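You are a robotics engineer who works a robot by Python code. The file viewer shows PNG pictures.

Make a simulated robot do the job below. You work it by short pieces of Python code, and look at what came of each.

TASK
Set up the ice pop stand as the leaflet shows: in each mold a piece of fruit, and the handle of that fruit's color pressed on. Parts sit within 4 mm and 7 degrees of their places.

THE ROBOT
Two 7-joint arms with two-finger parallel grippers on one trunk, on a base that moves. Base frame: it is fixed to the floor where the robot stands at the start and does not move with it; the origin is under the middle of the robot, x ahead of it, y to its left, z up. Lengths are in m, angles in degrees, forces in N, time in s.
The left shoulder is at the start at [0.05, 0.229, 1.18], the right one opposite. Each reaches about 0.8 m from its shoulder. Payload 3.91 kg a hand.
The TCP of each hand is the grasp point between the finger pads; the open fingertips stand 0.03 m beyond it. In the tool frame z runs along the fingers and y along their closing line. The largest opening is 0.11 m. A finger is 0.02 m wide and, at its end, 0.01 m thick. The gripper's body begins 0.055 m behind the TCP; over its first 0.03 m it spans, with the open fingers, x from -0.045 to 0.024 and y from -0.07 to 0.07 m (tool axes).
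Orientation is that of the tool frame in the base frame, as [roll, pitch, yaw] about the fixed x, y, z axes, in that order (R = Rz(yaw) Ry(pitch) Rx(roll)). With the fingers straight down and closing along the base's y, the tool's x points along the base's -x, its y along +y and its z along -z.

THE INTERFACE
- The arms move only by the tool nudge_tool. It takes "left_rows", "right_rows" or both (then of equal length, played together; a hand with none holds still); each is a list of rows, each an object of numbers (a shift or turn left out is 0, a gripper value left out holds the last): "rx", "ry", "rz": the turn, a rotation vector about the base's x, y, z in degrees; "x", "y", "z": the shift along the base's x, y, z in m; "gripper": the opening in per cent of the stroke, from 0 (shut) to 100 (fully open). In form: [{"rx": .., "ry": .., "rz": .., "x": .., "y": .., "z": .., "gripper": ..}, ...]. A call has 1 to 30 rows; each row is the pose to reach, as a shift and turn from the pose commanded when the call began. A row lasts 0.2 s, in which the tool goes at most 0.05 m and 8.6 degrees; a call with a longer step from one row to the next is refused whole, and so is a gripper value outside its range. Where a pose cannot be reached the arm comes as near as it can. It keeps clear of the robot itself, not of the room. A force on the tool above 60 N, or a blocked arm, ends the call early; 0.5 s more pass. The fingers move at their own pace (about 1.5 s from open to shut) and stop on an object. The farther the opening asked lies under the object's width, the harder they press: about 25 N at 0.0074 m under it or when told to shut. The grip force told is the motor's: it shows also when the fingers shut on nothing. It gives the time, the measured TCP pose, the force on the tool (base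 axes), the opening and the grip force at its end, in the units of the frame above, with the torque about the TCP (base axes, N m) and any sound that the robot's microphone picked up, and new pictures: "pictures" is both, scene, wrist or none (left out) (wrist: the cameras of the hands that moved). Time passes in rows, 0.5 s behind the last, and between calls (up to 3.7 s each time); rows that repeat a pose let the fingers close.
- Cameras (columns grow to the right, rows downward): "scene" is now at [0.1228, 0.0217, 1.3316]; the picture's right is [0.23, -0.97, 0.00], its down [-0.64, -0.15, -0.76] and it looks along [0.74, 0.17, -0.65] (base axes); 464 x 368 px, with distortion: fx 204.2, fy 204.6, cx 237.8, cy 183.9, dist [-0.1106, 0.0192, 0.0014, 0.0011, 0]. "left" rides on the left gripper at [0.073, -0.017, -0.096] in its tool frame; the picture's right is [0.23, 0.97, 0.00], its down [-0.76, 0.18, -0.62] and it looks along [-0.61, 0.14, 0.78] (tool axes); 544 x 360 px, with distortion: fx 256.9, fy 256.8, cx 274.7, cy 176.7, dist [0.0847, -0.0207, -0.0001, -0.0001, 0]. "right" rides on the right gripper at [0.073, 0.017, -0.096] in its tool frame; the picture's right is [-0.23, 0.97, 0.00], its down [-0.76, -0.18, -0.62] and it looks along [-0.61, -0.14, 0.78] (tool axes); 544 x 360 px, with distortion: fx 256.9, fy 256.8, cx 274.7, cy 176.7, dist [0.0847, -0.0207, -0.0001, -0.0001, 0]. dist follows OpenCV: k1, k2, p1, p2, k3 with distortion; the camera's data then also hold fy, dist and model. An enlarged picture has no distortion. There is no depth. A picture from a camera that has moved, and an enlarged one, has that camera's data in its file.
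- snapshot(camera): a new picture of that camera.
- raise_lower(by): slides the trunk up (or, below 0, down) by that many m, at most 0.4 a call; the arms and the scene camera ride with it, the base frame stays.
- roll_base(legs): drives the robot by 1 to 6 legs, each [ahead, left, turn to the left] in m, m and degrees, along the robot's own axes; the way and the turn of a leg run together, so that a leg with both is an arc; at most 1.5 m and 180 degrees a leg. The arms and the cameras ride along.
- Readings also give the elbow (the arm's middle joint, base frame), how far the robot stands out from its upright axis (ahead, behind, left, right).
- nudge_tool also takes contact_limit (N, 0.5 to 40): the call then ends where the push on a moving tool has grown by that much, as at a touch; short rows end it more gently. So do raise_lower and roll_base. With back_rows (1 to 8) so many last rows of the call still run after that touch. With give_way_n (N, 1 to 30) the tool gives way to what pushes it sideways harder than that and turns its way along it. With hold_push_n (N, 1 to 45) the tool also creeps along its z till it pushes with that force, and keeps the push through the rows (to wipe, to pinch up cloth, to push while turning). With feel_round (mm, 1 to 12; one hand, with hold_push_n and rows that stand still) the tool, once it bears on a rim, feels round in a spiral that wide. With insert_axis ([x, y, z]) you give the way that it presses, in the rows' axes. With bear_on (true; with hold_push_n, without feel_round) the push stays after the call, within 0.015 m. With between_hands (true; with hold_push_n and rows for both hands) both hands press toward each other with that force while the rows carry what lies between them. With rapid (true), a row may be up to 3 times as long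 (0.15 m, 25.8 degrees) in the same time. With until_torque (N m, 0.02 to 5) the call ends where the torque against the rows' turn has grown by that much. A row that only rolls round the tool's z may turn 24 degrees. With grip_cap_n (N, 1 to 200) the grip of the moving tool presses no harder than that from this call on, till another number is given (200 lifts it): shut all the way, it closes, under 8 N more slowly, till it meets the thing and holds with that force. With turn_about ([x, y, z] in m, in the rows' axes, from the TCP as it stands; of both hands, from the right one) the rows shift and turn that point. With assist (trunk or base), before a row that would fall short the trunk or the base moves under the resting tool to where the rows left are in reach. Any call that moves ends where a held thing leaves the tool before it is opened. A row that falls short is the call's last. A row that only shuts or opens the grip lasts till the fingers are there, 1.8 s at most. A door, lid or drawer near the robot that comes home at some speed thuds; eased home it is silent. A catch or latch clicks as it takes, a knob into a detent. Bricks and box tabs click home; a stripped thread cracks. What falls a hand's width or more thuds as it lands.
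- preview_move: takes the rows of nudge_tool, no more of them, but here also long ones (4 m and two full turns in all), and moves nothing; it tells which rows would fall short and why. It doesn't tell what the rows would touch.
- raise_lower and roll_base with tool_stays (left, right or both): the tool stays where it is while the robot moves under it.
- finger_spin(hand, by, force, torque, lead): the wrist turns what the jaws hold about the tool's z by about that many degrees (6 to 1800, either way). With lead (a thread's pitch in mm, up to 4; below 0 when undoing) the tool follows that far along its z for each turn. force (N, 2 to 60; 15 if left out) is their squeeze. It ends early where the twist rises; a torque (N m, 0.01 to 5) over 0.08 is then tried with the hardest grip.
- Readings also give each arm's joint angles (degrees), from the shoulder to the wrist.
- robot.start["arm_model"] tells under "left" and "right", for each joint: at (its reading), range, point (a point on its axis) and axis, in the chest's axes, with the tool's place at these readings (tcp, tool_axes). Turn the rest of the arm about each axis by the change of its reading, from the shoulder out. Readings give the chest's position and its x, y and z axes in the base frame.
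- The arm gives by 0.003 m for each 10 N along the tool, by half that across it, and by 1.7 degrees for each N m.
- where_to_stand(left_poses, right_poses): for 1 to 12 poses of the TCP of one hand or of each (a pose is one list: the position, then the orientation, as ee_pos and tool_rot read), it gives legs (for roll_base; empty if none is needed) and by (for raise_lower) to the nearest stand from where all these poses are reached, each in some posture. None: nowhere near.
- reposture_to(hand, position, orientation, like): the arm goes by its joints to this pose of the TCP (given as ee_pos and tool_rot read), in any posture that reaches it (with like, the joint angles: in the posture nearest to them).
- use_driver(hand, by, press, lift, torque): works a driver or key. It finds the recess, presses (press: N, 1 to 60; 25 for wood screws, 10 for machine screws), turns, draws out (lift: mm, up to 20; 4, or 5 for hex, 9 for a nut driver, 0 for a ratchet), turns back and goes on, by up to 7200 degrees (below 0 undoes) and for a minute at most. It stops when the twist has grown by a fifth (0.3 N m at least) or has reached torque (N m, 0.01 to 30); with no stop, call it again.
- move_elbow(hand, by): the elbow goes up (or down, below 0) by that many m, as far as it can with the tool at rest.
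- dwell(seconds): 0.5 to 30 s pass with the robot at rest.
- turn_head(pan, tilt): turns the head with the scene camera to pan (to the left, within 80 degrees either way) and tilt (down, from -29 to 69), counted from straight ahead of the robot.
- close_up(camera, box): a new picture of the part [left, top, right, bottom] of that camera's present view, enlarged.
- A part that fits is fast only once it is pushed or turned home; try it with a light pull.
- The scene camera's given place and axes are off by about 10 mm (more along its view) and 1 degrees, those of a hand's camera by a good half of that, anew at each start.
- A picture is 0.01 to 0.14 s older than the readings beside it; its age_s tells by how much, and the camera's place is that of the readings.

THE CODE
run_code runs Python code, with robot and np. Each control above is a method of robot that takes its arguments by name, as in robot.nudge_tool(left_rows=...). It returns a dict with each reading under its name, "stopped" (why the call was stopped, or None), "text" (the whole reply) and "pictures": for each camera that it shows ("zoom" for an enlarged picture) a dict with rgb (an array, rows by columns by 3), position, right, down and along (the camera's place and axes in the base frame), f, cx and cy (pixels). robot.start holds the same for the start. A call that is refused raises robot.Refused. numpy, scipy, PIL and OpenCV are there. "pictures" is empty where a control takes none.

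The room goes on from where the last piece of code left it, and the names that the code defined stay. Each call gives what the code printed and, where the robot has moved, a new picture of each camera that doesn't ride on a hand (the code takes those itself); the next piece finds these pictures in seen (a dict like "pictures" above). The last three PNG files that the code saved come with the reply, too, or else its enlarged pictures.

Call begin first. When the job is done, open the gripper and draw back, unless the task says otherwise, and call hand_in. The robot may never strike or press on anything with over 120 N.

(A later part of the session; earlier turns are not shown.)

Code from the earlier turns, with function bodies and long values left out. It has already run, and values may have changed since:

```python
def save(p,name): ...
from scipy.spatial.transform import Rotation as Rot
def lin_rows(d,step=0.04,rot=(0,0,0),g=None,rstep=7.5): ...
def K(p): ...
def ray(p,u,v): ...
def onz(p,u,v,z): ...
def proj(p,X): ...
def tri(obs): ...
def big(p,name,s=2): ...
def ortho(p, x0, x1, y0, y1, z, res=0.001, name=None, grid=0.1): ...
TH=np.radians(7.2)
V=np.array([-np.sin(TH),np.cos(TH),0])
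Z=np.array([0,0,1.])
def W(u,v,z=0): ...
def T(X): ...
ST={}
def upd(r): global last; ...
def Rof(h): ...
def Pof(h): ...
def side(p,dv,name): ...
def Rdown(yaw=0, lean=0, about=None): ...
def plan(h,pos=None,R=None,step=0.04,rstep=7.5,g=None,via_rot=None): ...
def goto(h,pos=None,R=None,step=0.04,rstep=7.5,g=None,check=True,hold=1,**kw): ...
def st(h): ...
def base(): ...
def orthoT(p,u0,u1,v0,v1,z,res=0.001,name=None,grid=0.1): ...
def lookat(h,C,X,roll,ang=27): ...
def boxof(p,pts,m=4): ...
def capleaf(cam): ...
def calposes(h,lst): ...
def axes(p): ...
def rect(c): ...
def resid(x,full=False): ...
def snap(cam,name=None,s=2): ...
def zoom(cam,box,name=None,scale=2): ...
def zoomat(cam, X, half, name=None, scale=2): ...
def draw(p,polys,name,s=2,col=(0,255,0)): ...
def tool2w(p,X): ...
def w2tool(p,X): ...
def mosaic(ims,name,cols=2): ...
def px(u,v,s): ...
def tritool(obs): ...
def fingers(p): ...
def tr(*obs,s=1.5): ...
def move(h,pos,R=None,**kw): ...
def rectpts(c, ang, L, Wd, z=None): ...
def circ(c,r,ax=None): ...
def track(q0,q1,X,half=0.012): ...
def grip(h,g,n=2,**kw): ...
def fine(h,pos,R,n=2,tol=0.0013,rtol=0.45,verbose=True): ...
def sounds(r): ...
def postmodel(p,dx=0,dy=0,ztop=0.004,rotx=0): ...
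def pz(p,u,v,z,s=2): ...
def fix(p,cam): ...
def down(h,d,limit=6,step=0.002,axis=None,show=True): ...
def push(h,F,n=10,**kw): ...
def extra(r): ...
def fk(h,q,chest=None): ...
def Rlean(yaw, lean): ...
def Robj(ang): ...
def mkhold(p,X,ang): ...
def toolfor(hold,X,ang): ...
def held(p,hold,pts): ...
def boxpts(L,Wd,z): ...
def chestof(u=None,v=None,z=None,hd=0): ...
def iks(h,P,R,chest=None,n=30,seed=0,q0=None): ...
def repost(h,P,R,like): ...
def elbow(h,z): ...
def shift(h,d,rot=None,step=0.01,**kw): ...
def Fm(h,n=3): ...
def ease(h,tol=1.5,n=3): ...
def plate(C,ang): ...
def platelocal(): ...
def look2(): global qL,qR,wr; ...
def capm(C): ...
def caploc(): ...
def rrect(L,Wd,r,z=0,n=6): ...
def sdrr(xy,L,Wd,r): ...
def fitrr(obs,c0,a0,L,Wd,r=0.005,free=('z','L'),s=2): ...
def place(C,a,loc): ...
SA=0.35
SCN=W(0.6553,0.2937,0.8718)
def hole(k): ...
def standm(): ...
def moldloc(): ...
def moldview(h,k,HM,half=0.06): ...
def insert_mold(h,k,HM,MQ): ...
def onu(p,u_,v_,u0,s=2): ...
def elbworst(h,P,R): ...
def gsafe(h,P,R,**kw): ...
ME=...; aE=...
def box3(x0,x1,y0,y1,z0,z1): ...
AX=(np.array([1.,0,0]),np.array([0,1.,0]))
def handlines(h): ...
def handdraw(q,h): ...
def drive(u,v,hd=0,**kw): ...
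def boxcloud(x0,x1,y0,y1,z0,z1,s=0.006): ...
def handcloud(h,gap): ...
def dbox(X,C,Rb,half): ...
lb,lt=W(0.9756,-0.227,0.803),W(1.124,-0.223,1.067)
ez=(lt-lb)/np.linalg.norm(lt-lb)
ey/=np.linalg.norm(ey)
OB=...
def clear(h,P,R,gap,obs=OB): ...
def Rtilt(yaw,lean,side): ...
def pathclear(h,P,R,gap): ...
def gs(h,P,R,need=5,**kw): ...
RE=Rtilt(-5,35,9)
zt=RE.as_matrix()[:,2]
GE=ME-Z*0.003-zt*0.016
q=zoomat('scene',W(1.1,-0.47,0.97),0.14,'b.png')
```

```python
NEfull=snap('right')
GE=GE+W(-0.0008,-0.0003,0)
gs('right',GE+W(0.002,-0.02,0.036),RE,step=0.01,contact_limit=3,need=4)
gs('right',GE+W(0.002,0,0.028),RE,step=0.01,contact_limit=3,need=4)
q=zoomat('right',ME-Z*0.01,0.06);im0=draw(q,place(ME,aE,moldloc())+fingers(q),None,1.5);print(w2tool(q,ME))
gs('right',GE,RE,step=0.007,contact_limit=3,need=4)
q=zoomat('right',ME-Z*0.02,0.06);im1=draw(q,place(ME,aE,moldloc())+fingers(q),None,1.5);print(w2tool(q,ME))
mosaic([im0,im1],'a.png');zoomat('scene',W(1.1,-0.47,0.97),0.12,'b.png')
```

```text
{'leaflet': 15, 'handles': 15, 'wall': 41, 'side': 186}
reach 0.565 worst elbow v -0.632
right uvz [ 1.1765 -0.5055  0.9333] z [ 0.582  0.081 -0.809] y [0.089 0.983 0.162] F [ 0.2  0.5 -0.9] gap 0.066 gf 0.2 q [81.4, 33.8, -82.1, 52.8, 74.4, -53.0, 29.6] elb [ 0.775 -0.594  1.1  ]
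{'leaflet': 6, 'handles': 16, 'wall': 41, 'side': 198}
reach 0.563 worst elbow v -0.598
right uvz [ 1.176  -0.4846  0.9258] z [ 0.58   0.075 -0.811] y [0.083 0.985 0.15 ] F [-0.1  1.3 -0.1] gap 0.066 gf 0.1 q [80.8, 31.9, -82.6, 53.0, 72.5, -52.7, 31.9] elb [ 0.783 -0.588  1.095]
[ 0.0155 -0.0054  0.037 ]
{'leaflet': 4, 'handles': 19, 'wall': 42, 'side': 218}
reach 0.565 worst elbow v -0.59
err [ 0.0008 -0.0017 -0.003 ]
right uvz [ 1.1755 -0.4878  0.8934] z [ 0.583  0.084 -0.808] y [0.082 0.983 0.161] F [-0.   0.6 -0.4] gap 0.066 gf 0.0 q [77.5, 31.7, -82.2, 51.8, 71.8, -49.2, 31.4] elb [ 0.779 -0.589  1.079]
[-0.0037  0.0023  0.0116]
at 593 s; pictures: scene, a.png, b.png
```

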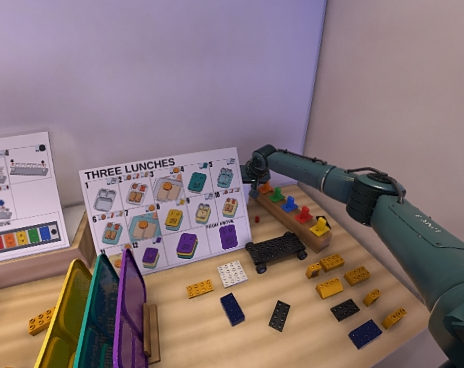

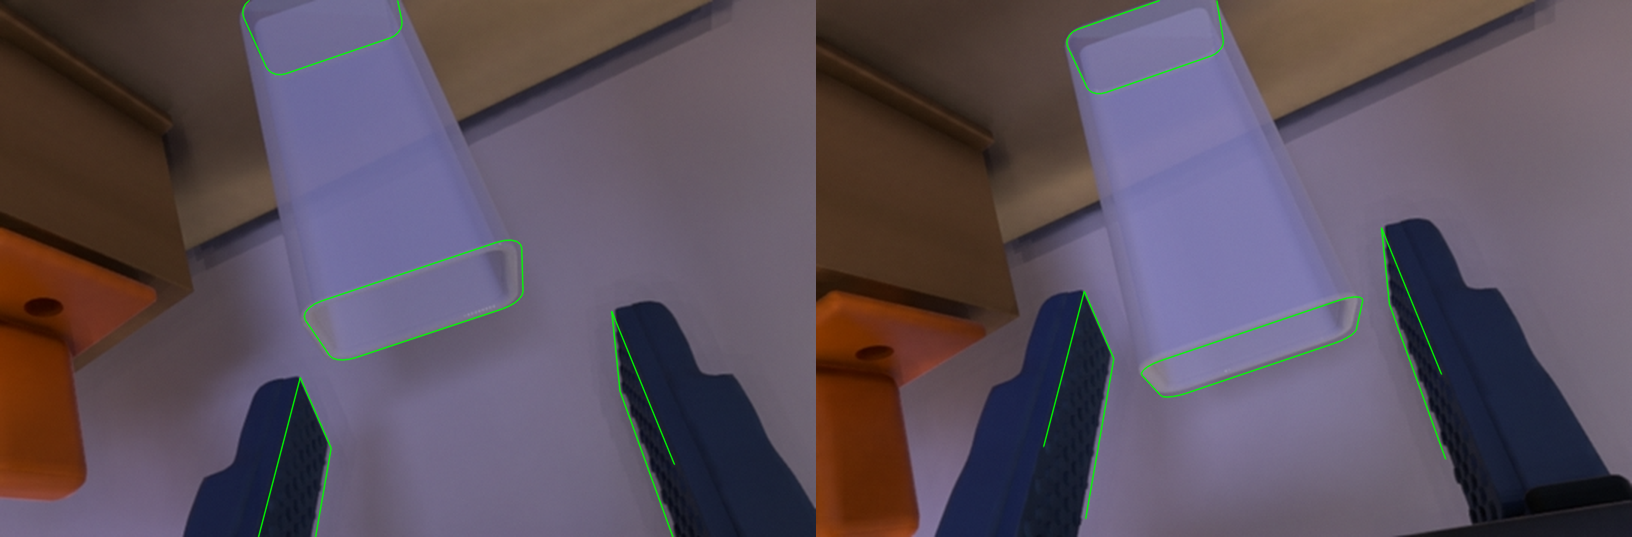

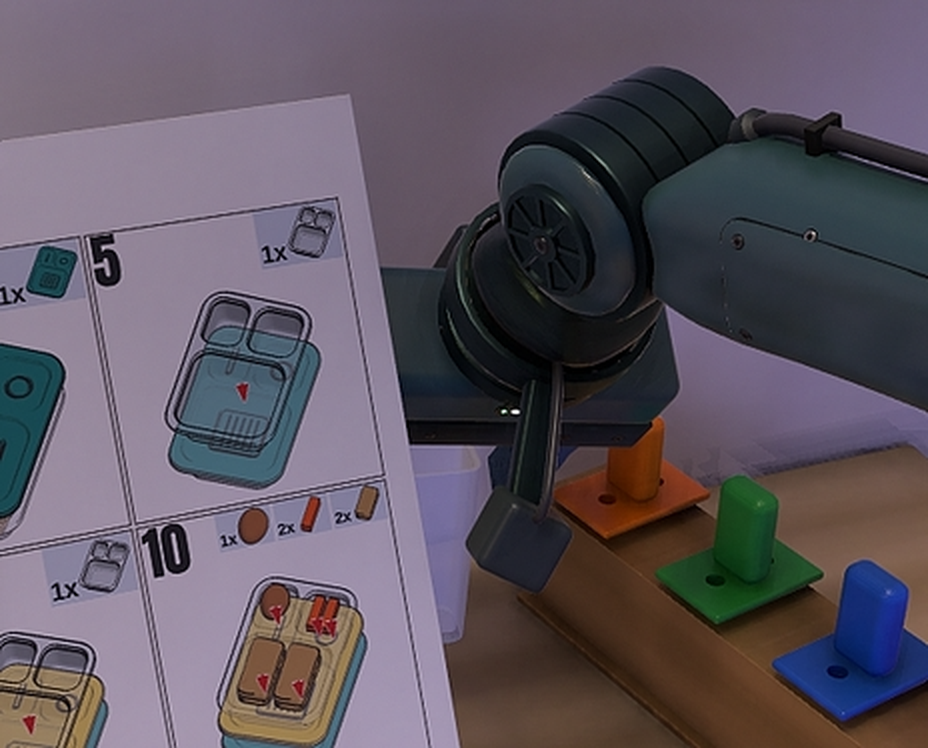

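```python
shift('right',W(0.0015,0.001,0.0005))
grip('right',0,4,grip_cap_n=15)
q=zoomat('right',ME-Z*0.03,0.07);im0=draw(q,place(ME,aE,moldloc())+fingers(q),None,1.5);HM=mkhold(q,ME,aE)
r=goto('right',Pof('right')+W(0.002,-0.006,0.022),step=0.007,contact_limit=4);st('right')
q=zoomat('right',ME-Z*0.012,0.065);im1=draw(q,[held(q,HM,x) for x in moldloc()]+fingers(q),None,1.5)
mosaic([im0,im1],'a.png')
```

```text
gap 0.0484 gf 13.8 F [-0.5  0.1  0.2]
right uvz [ 1.178  -0.491   0.9174] z [ 0.584  0.084 -0.807] y [0.081 0.984 0.161] F [ 0.   0.  -0.7] gap 0.0484 gf 14.5 q [81.2, 32.3, -84.4, 52.0, 74.9, -50.9, 30.7] elb [ 0.779 -0.589  1.095]
at 597 s; pictures: scene, a.png
```

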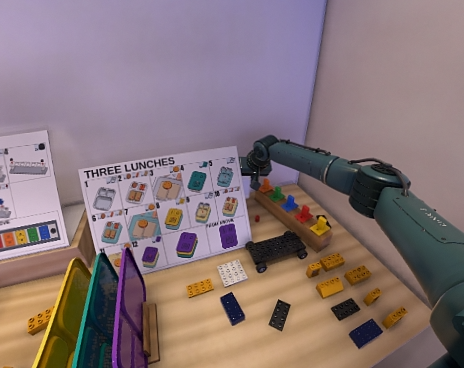

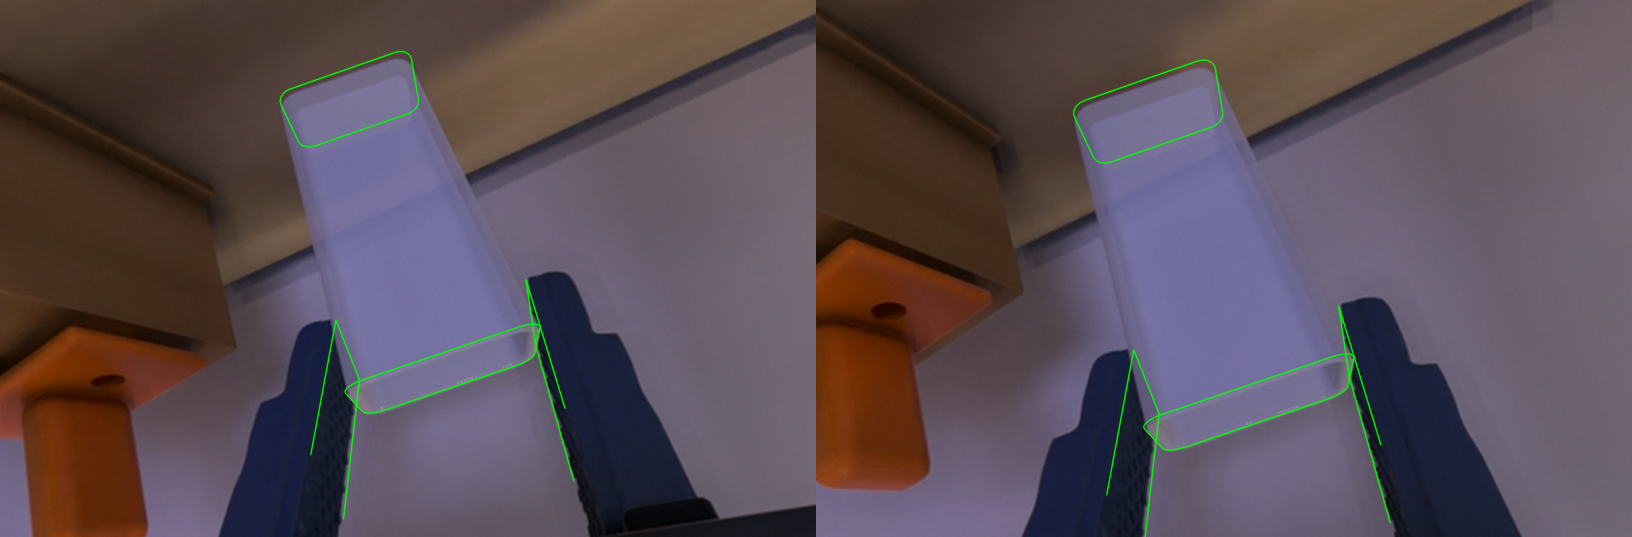

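```python
gs('right',W(1.177,-0.508,0.94),RE,step=0.008,contact_limit=4,need=4)
gs('right',W(1.155,-0.52,0.99),RE,step=0.015,contact_limit=4)
gs('right',W(1.10,-0.52,1.05),RE,step=0.02)
gs('right',W(1.03,-0.44,1.13),RE,step=0.025)
gs('right',W(0.96,-0.33,1.14),RE,step=0.025)
q=zoomat('right',held(snap('right'),HM,[[0,0,-0.04]])[0],0.06);draw(q,[held(q,HM,x) for x in moldloc()]+fingers(q),'a.png')
zoomat('scene',W(1.1,-0.5,0.92),0.16,'b.png')
```

```text
{'leaflet': 10, 'handles': 25, 'wall': 40, 'side': 196}
reach 0.565 worst elbow v -0.599
right uvz [ 1.1796 -0.5078  0.9399] z [ 0.584  0.073 -0.809] y [0.089 0.984 0.153] F [-0.6  0.6 -0.3] gap 0.0483 gf 14.2 q [83.0, 33.7, -83.3, 52.0, 75.7, -53.4, 28.9] elb [ 0.779 -0.595  1.104]
{'leaflet': 16, 'handles': 25, 'wall': 39, 'side': 184}
reach 0.544 worst elbow v -0.627
right uvz [ 1.1523 -0.5205  0.9899] z [ 0.583  0.078 -0.808] y [0.091 0.983 0.16 ] F [ 0.4 -0.1 -0.4] gap 0.0483 gf 14.4 q [86.6, 40.9, -81.6, 63.0, 75.2, -59.4, 32.2] elb [ 0.756 -0.627  1.121]
{'leaflet': 25, 'handles': 71, 'wall': 66, 'side': 183}
reach 0.495 worst elbow v -0.666
err [ 0.0008 -0.0018 -0.0044]
right uvz [ 1.1008 -0.5218  1.0456] z [ 0.577  0.078 -0.813] y [0.083 0.985 0.154] F [ 0.1 -0.2 -1.5] gap 0.0483 gf 14.2 q [93.0, 49.8, -81.8, 79.2, 76.4, -67.7, 38.7] elb [ 0.723 -0.664  1.147]
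{'leaflet': 29, 'handles': 127, 'wall': 118, 'side': 182}
reach 0.438 worst elbow v -0.668
err [0.0001 0.0017 0.0049]
right uvz [ 1.0301 -0.4383  1.1349] z [ 0.587  0.08  -0.806] y [0.083 0.984 0.158] F [0.8 0.3 0.1] gap 0.0483 gf 14.4 q [102.4, 48.3, -78.7, 96.1, 77.0, -81.7, 55.8] elb [ 0.723 -0.659  1.184]
{'leaflet': 86, 'handles': 245, 'wall': 188, 'side': 266}
reach 0.388 worst elbow v -0.661
right uvz [ 0.9598 -0.3298  1.1387] z [ 0.581  0.083 -0.809] y [0.083 0.984 0.16 ] F [-0.5 -0.3  0.8] gap 0.0483 gf 14.5 q [105.1, 38.3, -78.4, 109.1, 76.1, -89.5, 78.0] elb [ 0.755 -0.617  1.204]
at 606 s; pictures: scene, a.png, b.png
```

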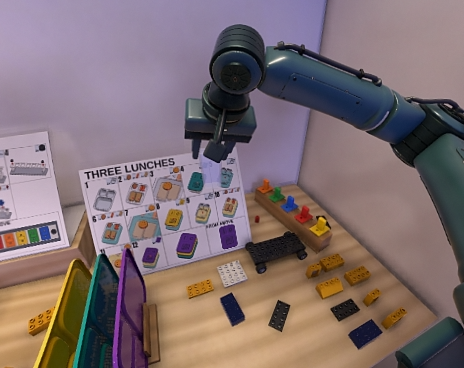

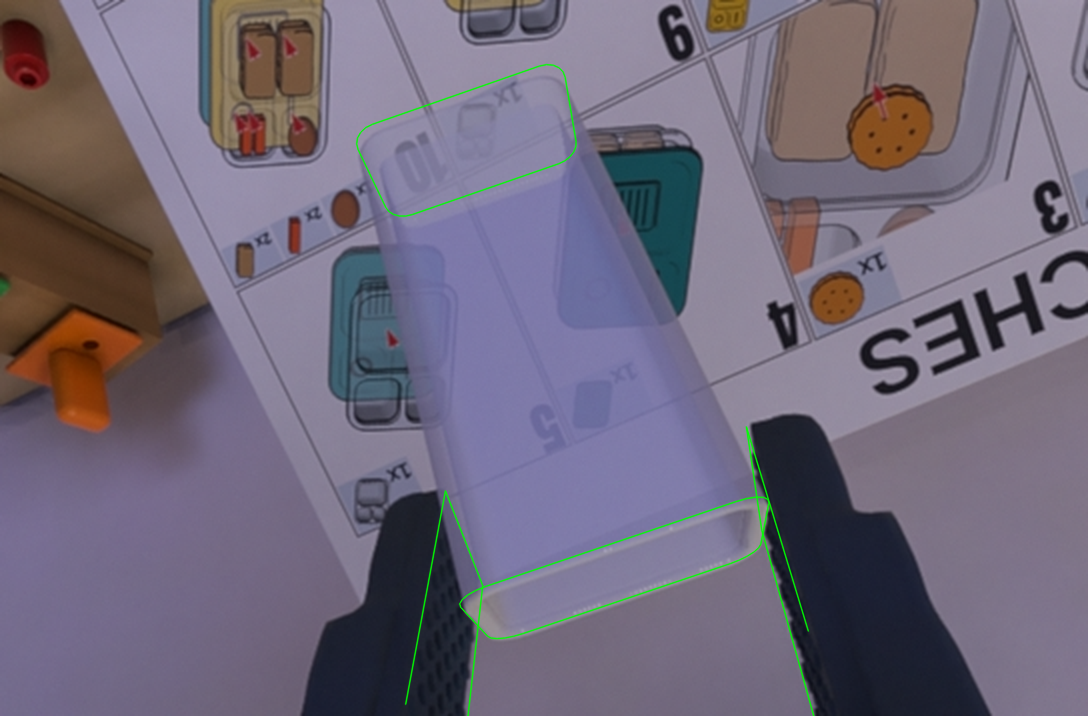

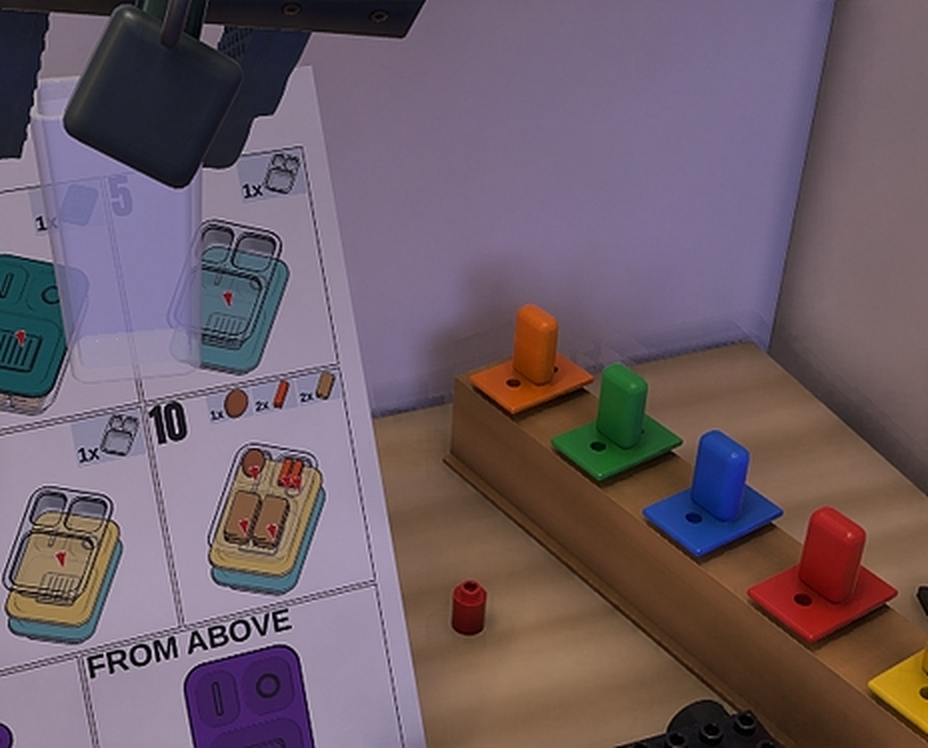

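```python
upd(robot.raise_lower(by=0.07))
upd(robot.turn_head(pan=0,tilt=42))
drive(0.27,-0.20);drive(0.27,0.33)
goto('left',W(0.64,0.56,1.12),Rdown(0))
P,R=toolfor(HM,hole(3)+Z*(0.085+0.045),SA+180)
goto('right',P+Z*0.08-V*0.03,R,rstep=6);move('right',P,R);st('right')
MQ=zoomat('right',hole(3)+Z*0.06,0.075)
draw(MQ,[held(MQ,HM,x) for x in moldloc()]+[(x,(255,0,0)) for x in standm()],'a.png')
q2=zoomat('scene',hole(3)+Z*0.06,0.06);draw(q2,[held(MQ,HM,x) for x in moldloc()]+[(x,(255,0,0)) for x in standm()],'b.png')
```

```text
base uv [ 0.2673 -0.2063] hd 0.0 chest z 1.2037 out [0.529, 0.295, 0.559, 0.468]
base uv [0.2629 0.3359] hd 0.7 chest z 1.2047 out [0.529, 0.295, 0.56, 0.467]
right uvz [0.6599 0.2854 1.011 ] z [-0.174  0.565 -0.806] y [-0.984 -0.075  0.16 ] F [-0.1 -0.3  0.4] gap 0.0483 gf 14.4 q [73.3, 43.2, -77.7, 110.0, 104.0, -68.0, -29.9] elb [ 0.551 -0.084  1.141]
at 623 s; pictures: scene, a.png, b.png
```

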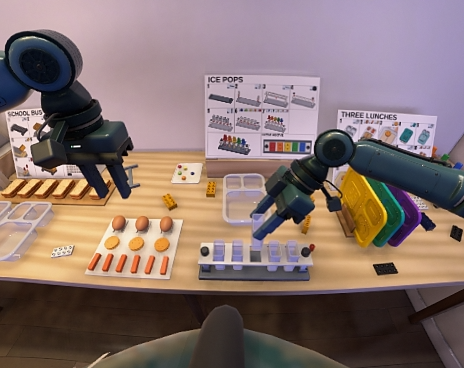

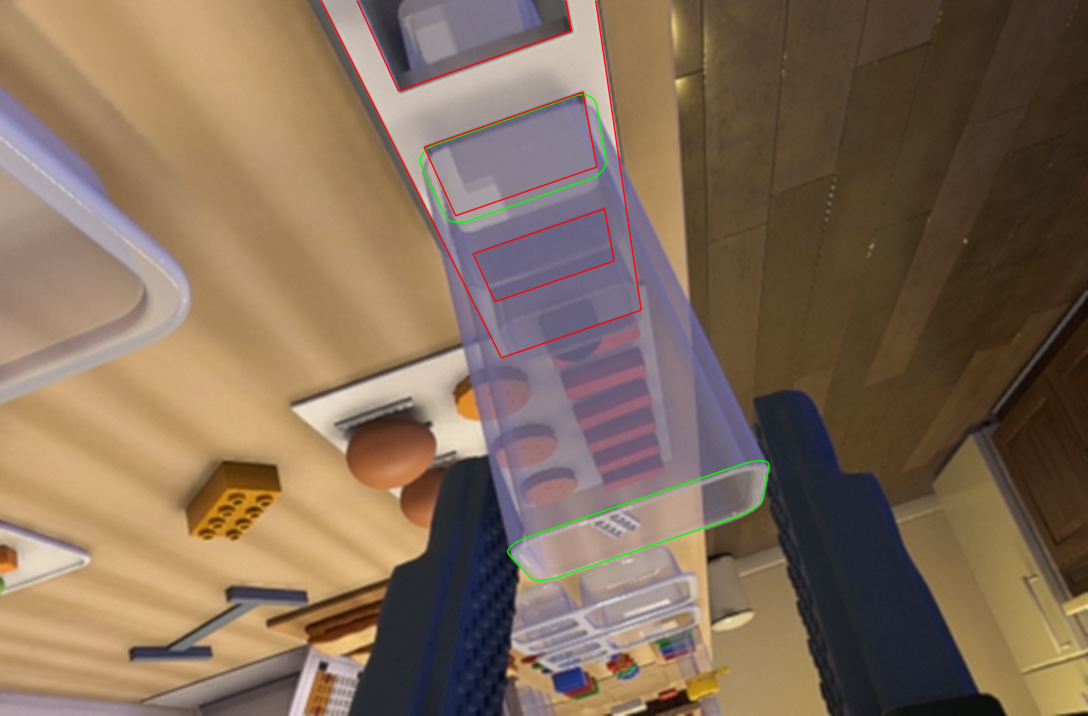

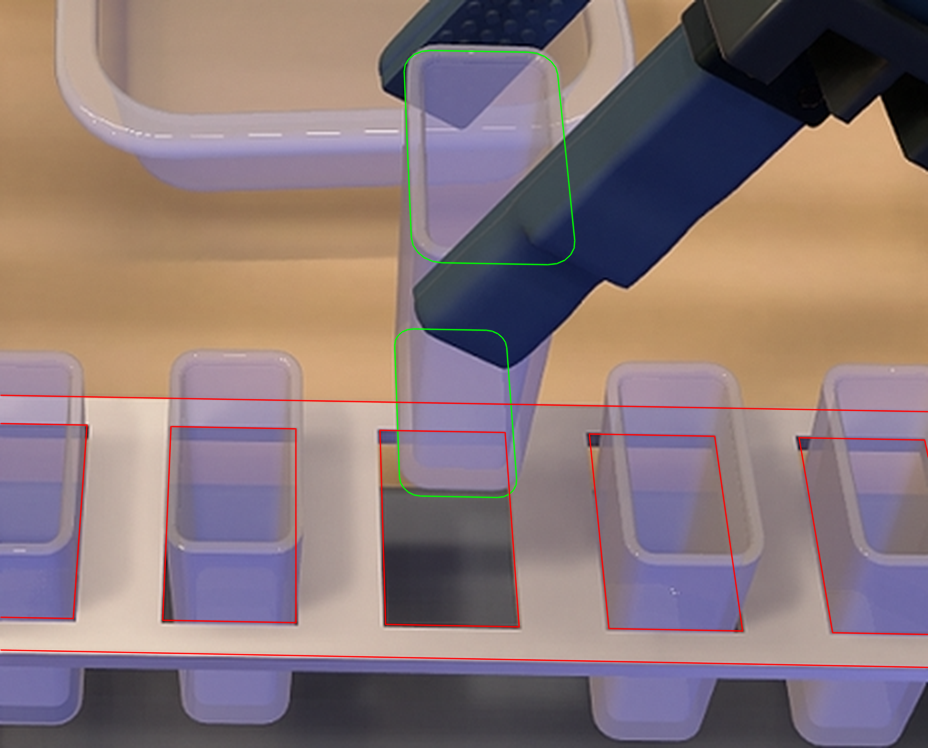

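```python
import inspect
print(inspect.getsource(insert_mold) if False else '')
ok=insert_mold('right',3,HM,MQ)
print(ok)
st('right')
```

```text
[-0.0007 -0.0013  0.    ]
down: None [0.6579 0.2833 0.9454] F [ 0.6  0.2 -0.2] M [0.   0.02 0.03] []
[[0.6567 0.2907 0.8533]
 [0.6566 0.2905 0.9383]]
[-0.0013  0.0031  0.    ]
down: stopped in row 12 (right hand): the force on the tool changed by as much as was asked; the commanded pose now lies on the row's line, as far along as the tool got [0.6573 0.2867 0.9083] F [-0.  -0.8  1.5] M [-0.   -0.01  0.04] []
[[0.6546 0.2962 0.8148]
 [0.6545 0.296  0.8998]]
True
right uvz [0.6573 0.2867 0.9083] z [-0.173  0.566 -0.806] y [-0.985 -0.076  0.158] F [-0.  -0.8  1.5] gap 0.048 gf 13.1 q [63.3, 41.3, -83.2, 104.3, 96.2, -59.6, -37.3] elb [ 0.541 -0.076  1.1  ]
at 631 s; pictures: scene, a.png
```

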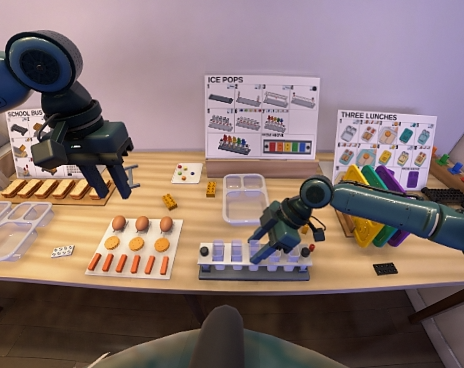

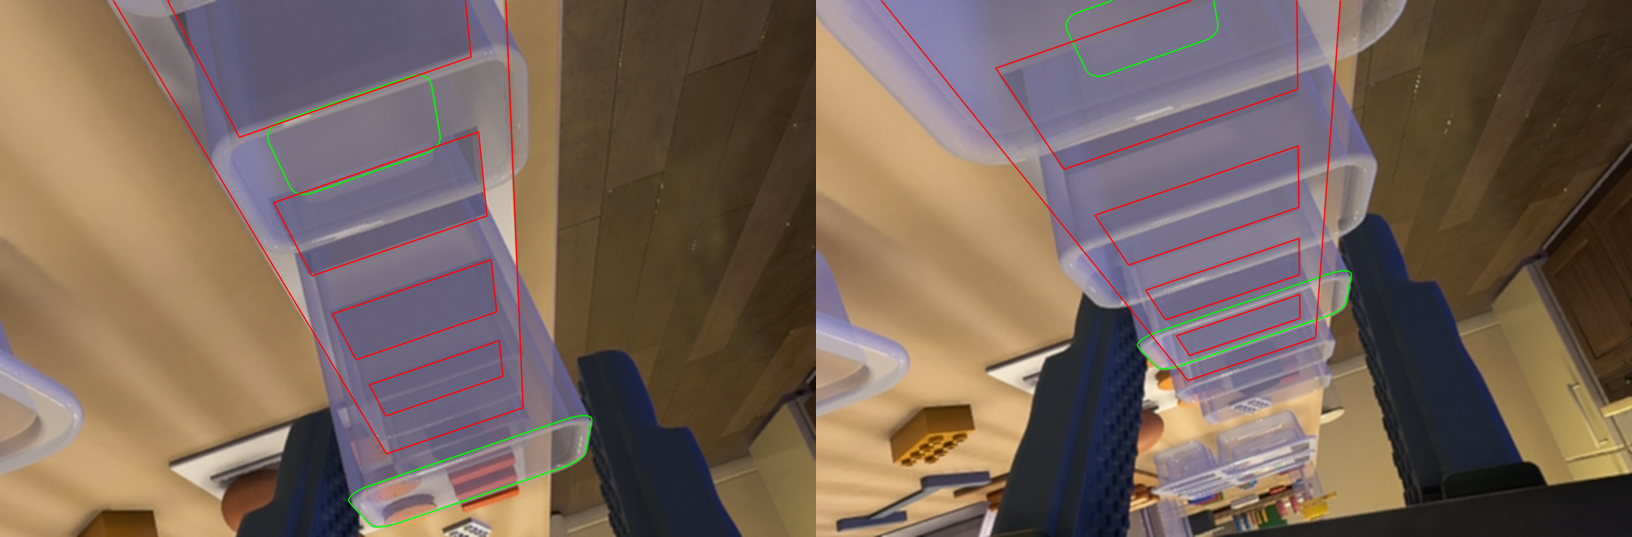

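```python
grip('right',56)
st('right')
shift('right',np.array([0,0,0.07]))
st('right')
q=snap('right','a.png')
zoomat('scene',W(*SCN),60,'b.png')
```

```text
gap 0.0621 gf 0.0 F [-0.5 -0.2  0.4]
right uvz [0.6582 0.2887 0.9085] z [-0.173  0.566 -0.806] y [-0.985 -0.076  0.158] F [-0.5 -0.2  0.4] gap 0.0621 gf 0.0 q [63.3, 41.1, -83.3, 104.3, 96.2, -59.6, -37.2] elb [ 0.541 -0.079  1.097]
right uvz [0.6598 0.2876 0.9765] z [-0.173  0.565 -0.807] y [-0.985 -0.075  0.158] F [-0.7  0.1  0.8] gap 0.0621 gf 0.0 q [69.1, 42.6, -78.7, 108.9, 100.4, -65.7, -31.8] elb [ 0.549 -0.082  1.122]
at 633 s; pictures: scene, a.png, b.png
```

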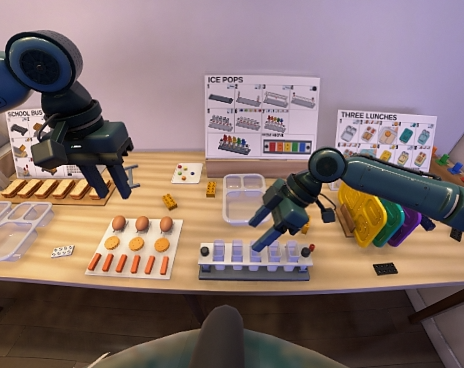

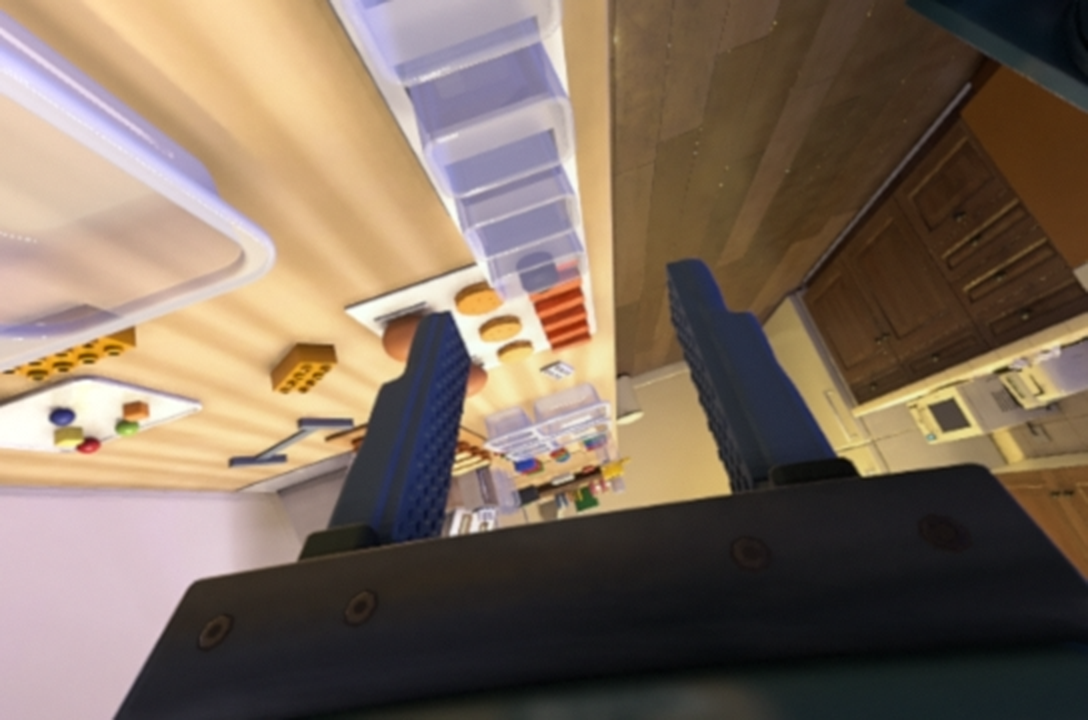

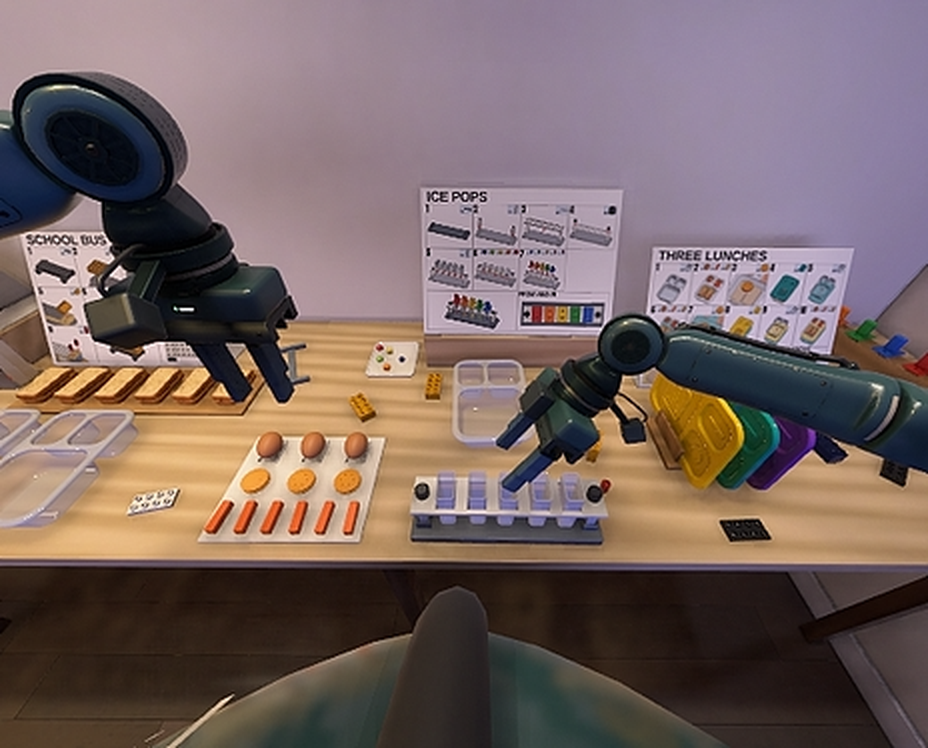

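```python
import inspect
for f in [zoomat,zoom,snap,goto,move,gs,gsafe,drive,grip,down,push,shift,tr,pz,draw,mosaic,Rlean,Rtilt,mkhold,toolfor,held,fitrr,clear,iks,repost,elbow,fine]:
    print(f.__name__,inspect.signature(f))
print(OB)
shift('right',np.array([0,0,0.06]))
goto('right',W(0.64,0.20,1.08),Rdown(45))
goto('right',W(0.63,0.29,1.06),Rdown(0))
st('right')
q=snap('right','a.png')
```

```text
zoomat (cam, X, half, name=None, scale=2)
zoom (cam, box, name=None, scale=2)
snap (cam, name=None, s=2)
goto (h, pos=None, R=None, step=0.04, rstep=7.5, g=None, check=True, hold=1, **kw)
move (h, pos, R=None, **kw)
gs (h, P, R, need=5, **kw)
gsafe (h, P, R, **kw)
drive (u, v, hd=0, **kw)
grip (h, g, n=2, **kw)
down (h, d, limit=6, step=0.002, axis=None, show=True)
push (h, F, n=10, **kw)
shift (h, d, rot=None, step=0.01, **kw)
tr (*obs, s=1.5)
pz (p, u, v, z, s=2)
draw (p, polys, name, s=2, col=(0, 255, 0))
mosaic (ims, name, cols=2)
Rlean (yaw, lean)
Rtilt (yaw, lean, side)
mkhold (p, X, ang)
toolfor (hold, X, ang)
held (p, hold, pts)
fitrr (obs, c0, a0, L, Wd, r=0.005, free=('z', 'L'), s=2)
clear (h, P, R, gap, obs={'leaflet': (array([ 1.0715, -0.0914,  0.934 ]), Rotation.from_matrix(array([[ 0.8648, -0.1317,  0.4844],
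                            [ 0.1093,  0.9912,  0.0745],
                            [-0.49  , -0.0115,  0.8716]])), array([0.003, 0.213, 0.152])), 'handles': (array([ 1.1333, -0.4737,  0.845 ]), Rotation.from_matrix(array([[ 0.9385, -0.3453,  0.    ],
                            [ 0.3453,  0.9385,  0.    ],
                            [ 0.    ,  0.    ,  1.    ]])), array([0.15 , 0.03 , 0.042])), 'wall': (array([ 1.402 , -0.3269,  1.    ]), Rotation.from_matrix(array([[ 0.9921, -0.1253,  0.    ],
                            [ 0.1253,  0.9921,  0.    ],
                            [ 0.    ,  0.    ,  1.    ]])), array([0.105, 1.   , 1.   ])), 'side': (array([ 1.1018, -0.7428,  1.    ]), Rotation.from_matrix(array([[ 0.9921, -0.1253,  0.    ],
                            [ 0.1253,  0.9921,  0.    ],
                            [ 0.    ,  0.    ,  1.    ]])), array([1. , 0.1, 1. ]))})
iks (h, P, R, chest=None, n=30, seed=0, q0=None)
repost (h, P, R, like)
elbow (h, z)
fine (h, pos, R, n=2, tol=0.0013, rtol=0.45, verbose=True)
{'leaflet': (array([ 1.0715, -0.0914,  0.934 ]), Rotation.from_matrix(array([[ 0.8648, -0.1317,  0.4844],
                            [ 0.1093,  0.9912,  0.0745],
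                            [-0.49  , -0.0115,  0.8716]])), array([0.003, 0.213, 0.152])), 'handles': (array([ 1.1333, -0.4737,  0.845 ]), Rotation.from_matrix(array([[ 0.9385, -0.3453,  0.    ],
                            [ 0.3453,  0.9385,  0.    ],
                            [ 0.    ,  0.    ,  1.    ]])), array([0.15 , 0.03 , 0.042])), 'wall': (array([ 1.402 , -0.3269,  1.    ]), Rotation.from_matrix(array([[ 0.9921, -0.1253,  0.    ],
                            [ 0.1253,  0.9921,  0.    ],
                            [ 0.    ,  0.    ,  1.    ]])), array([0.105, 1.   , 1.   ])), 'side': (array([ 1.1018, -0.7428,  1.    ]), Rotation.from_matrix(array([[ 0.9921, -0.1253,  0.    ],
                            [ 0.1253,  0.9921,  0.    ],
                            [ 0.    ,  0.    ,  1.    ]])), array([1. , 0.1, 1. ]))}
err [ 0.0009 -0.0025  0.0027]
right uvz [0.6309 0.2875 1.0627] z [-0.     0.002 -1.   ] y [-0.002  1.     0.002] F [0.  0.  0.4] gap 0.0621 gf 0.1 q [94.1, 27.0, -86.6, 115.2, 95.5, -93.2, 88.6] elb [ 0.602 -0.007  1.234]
at 639 s; pictures: scene, a.png
```

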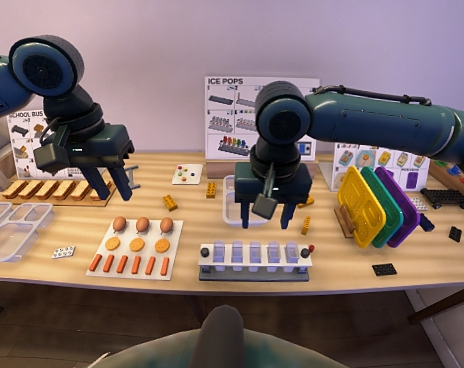

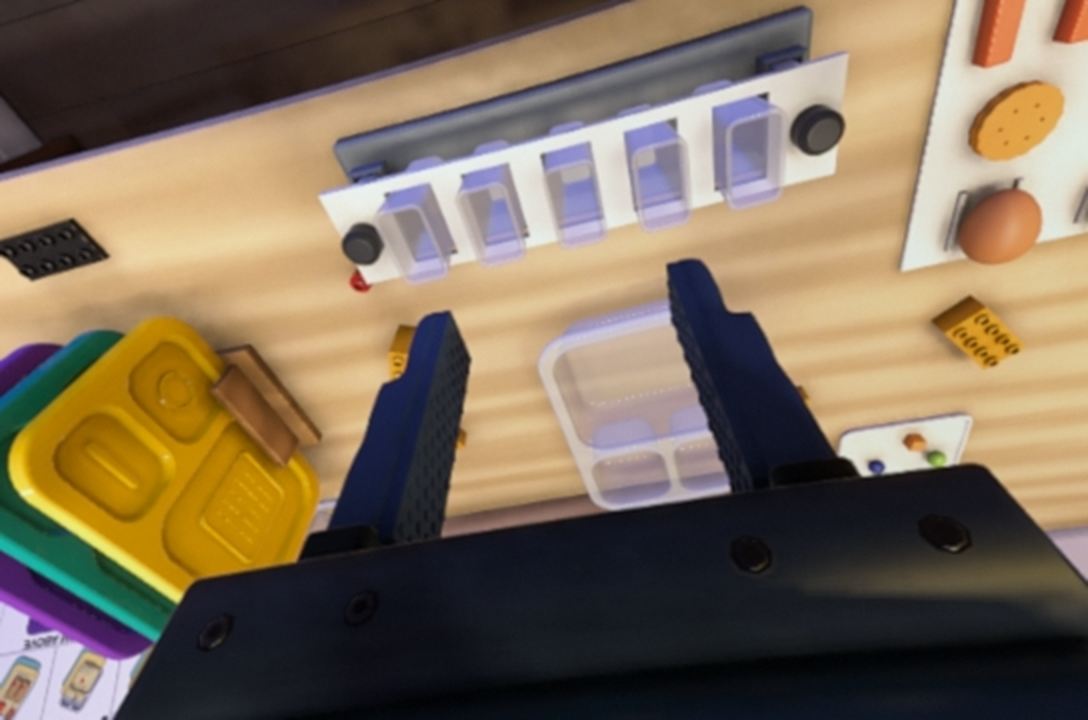

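```python
p=zoom('right',[150,10,440,160],'a.png',scale=2)
polys=[]
for k in range(1,6):
    c=hole(k); print(k,np.round(c,4))
p2=zoom('scene',[205,100,320,170],'b.png')
print(p['rgb'].shape)
```

```text
1 [0.6012 0.4647 0.8718]
2 [0.6073 0.4191 0.8718]
3 [0.6133 0.3735 0.8718]
4 [0.6194 0.3279 0.8718]
5 [0.6254 0.2823 0.8718]
(358, 544, 3)
at 639 s; pictures: a.png, b.png
```

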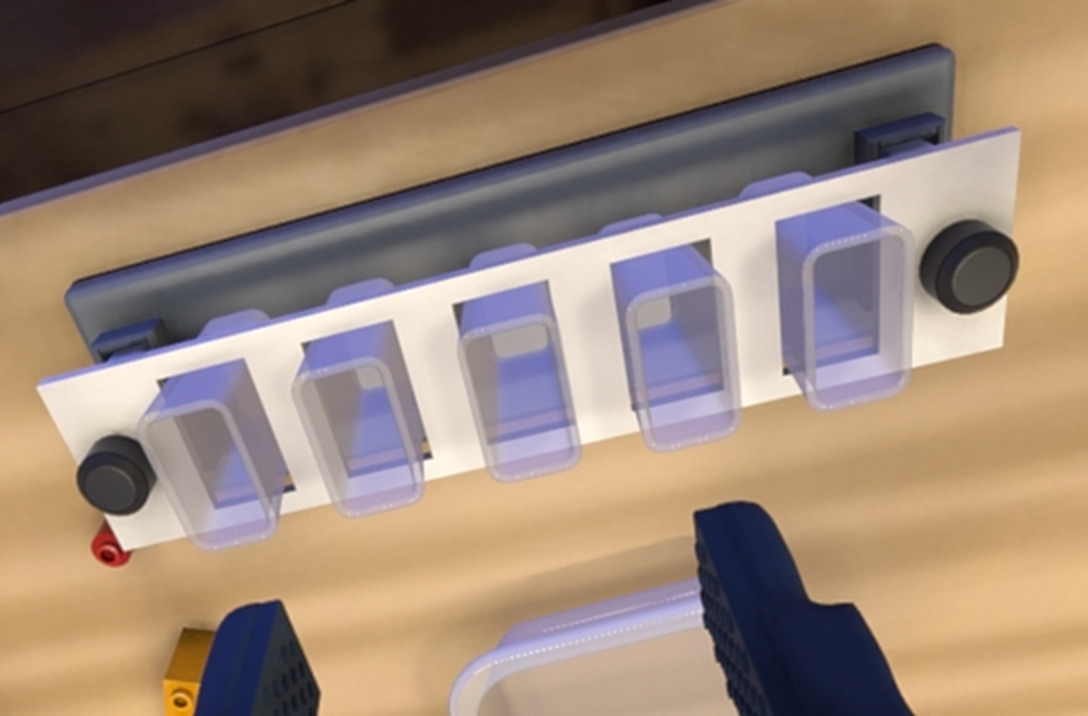

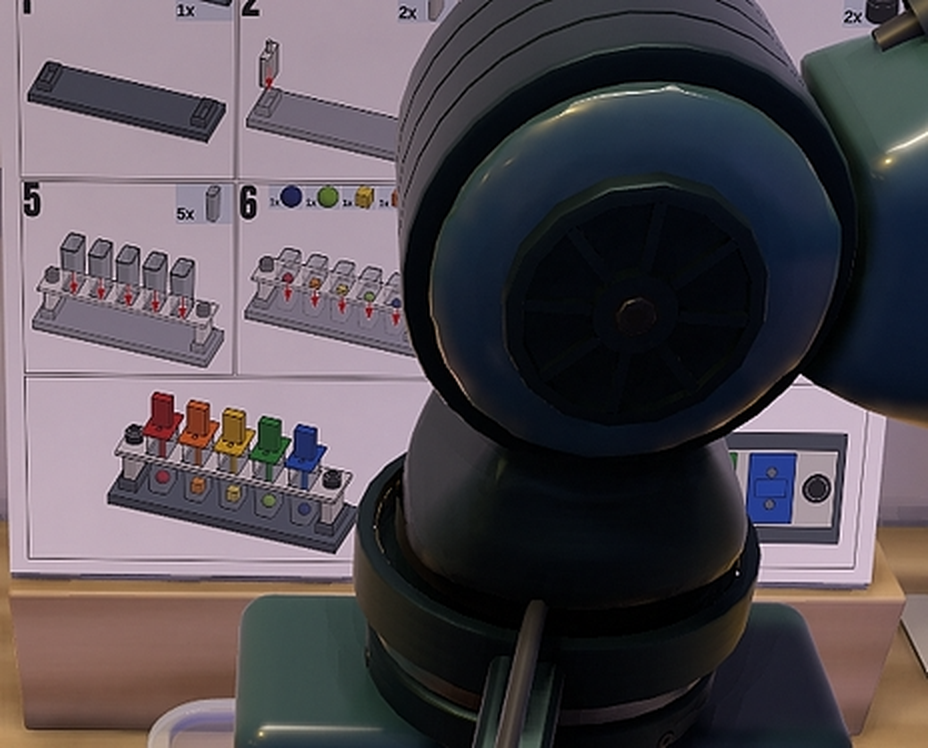

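```python
r=robot.dwell(seconds=0.5); upd(r)
print(r['text'])
print(base())
print(iks('left',W(0.85,0.57,0.9),Rdown(0))[:2])
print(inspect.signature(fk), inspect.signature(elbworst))
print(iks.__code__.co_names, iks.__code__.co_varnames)
```

```text
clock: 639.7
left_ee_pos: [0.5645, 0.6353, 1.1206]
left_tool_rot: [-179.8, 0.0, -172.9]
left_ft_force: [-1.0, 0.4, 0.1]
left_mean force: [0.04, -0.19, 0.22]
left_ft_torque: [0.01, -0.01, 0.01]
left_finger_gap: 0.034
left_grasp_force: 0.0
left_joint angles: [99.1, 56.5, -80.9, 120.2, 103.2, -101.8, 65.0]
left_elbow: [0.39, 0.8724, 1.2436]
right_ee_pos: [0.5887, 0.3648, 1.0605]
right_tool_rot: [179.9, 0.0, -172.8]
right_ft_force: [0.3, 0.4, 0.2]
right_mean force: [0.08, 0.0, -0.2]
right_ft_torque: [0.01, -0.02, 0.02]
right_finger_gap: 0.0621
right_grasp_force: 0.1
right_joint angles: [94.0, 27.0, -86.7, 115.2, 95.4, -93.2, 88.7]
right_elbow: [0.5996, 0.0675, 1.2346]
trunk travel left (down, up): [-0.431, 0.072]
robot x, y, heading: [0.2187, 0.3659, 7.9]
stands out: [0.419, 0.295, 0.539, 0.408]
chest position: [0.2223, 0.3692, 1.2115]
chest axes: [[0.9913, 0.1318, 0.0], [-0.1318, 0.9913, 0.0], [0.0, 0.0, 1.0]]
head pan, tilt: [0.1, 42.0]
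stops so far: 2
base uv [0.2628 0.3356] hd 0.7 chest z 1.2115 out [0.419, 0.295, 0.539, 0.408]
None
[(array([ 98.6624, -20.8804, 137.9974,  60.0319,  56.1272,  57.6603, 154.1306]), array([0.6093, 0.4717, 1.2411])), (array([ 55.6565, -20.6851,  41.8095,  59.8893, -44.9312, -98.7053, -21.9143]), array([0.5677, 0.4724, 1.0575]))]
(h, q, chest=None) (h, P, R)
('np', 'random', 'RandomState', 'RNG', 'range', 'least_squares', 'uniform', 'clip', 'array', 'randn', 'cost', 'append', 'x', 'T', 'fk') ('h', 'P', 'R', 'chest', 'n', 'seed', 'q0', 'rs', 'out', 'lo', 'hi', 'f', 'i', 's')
at 640 s; pictures: scene
```

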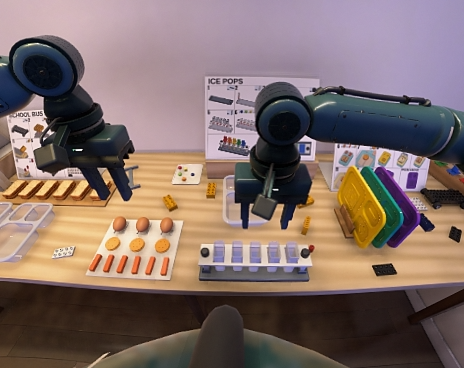

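```python
def reach(h,uvz,R,buv,cz,n=6):
    b=T(np.array([0.2187,0.3659,0]))
    P=W(uvz[0]-(buv[0]-b[0]),uvz[1]-(buv[1]-b[1]),uvz[2]-(cz-1.2115))
    s=iks(h,P,R,n=n,q0=np.array([80,40,-80,80,90,-80,65.]))
    return s
print(Rlean(0,25).apply([0,0,1]) if hasattr(Rlean(0,25),'apply') else Rlean(0,25))
for buv in [(0.44,0.19),(0.36,0.28)]:
  for cz in [1.2,1.1,1.05]:
    for lean in [0,10,20,30]:
        out=[]
        for uvz in [(1.02,0.57,0.835),(1.10,0.605,0.835)]:
            s=reach('left',uvz,Rlean(0,lean),buv,cz)
            out.append(round(s[0][0][3]) if len(s) else None)
        print(buv,cz,lean,out)
```

```text
[ 0.4193  0.053  -0.9063]
(0.44, 0.19) 1.2 0 [47, None]
(0.44, 0.19) 1.2 10 [61, None]
(0.44, 0.19) 1.2 20 [71, 27]
(0.44, 0.19) 1.2 30 [78, 44]
(0.44, 0.19) 1.1 0 [58, None]
(0.44, 0.19) 1.1 10 [70, None]
(0.44, 0.19) 1.1 20 [80, 45]
(0.44, 0.19) 1.1 30 [88, 58]
(0.44, 0.19) 1.05 0 [60, None]
(0.44, 0.19) 1.05 10 [72, 26]
(0.44, 0.19) 1.05 20 [82, 48]
(0.44, 0.19) 1.05 30 [90, 61]
(0.36, 0.28) 1.2 0 [None, None]
(0.36, 0.28) 1.2 10 [25, None]
(0.36, 0.28) 1.2 20 [46, None]
(0.36, 0.28) 1.2 30 [58, None]
(0.36, 0.28) 1.1 0 [None, None]
(0.36, 0.28) 1.1 10 [43, None]
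(0.36, 0.28) 1.1 20 [58, None]
(0.36, 0.28) 1.1 30 [69, 19]
(0.36, 0.28) 1.05 0 [12, None]
(0.36, 0.28) 1.05 10 [45, None]
(0.36, 0.28) 1.05 20 [61, None]
(0.36, 0.28) 1.05 30 [72, 28]
at 640 s; pictures: none, as the robot has not moved
```

```python
print(np.round(moldloc()[0],4).min(0),np.round(moldloc()[0],4).max(0),np.round(moldloc()[1],4).min(0),np.round(moldloc()[1],4).max(0))
goto('right',W(0.63,0.16,1.14),Rdown(0))
st('right');st('left')
drive(0.27,0.19,0)
drive(0.40,0.19,0)
upd(robot.turn_head(pan=0,tilt=69))
snap('scene','a.png')
```

```text
[-0.023 -0.014  0.   ] [0.023 0.014 0.   ] [-0.0188 -0.0115 -0.085 ] [ 0.0188  0.0115 -0.085 ]
right uvz [0.6308 0.159  1.14  ] z [-0.     0.002 -1.   ] y [-0.002  1.     0.002] F [-0.1  0.1 -0.3] gap 0.0621 gf 0.0 q [101.6, 50.2, -79.1, 120.4, 106.8, -103.0, 73.2] elb [ 0.529 -0.113  1.255]
left uvz [0.6398 0.5598 1.1206] z [-0.002 -0.003 -1.   ] y [ 0.002  1.    -0.003] F [0.3 0.5 0.2] gap 0.034 gf 0.0 q [99.3, 56.5, -80.7, 120.1, 103.4, -102.0, 65.0] elb [0.5   0.819 1.241]
base uv [0.2763 0.1871] hd 0.3 chest z 1.2105 out [0.419, 0.295, 0.54, 0.517]
base uv [0.4002 0.192 ] hd -0.3 chest z 1.2102 out [0.42, 0.295, 0.539, 0.517]
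at 646 s; pictures: scene, a.png
```

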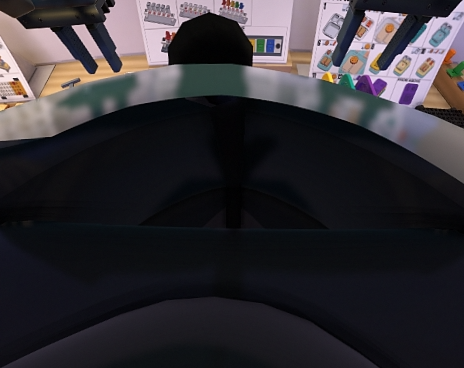

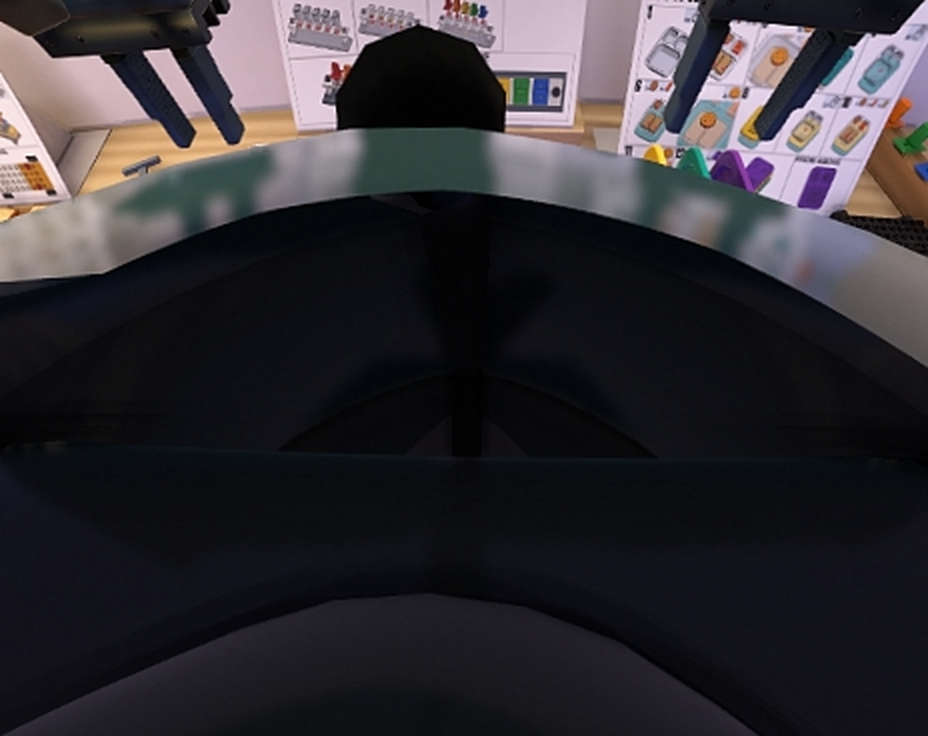

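```python
upd(robot.turn_head(pan=25,tilt=38))
goto('left',W(0.76,0.55,1.10),Rdown(-45))
goto('left',W(0.72,0.55,1.08),Rdown(-100))
st('left')
q=snap('left','a.png')
```

```text
err [-0.0011 -0.0024 -0.0026]
err [0.0018 0.0023 0.0032]
left uvz [0.7218 0.5523 1.0832] z [ 0.008 -0.003 -1.   ] y [ 0.984 -0.175  0.009] F [-0.1 -0.3  0. ] gap 0.034 gf 0.1 q [88.4, 87.0, -75.0, 127.1, 98.0, -100.3, -59.2] elb [0.484 0.731 1.211]
at 652 s; pictures: scene, a.png
```

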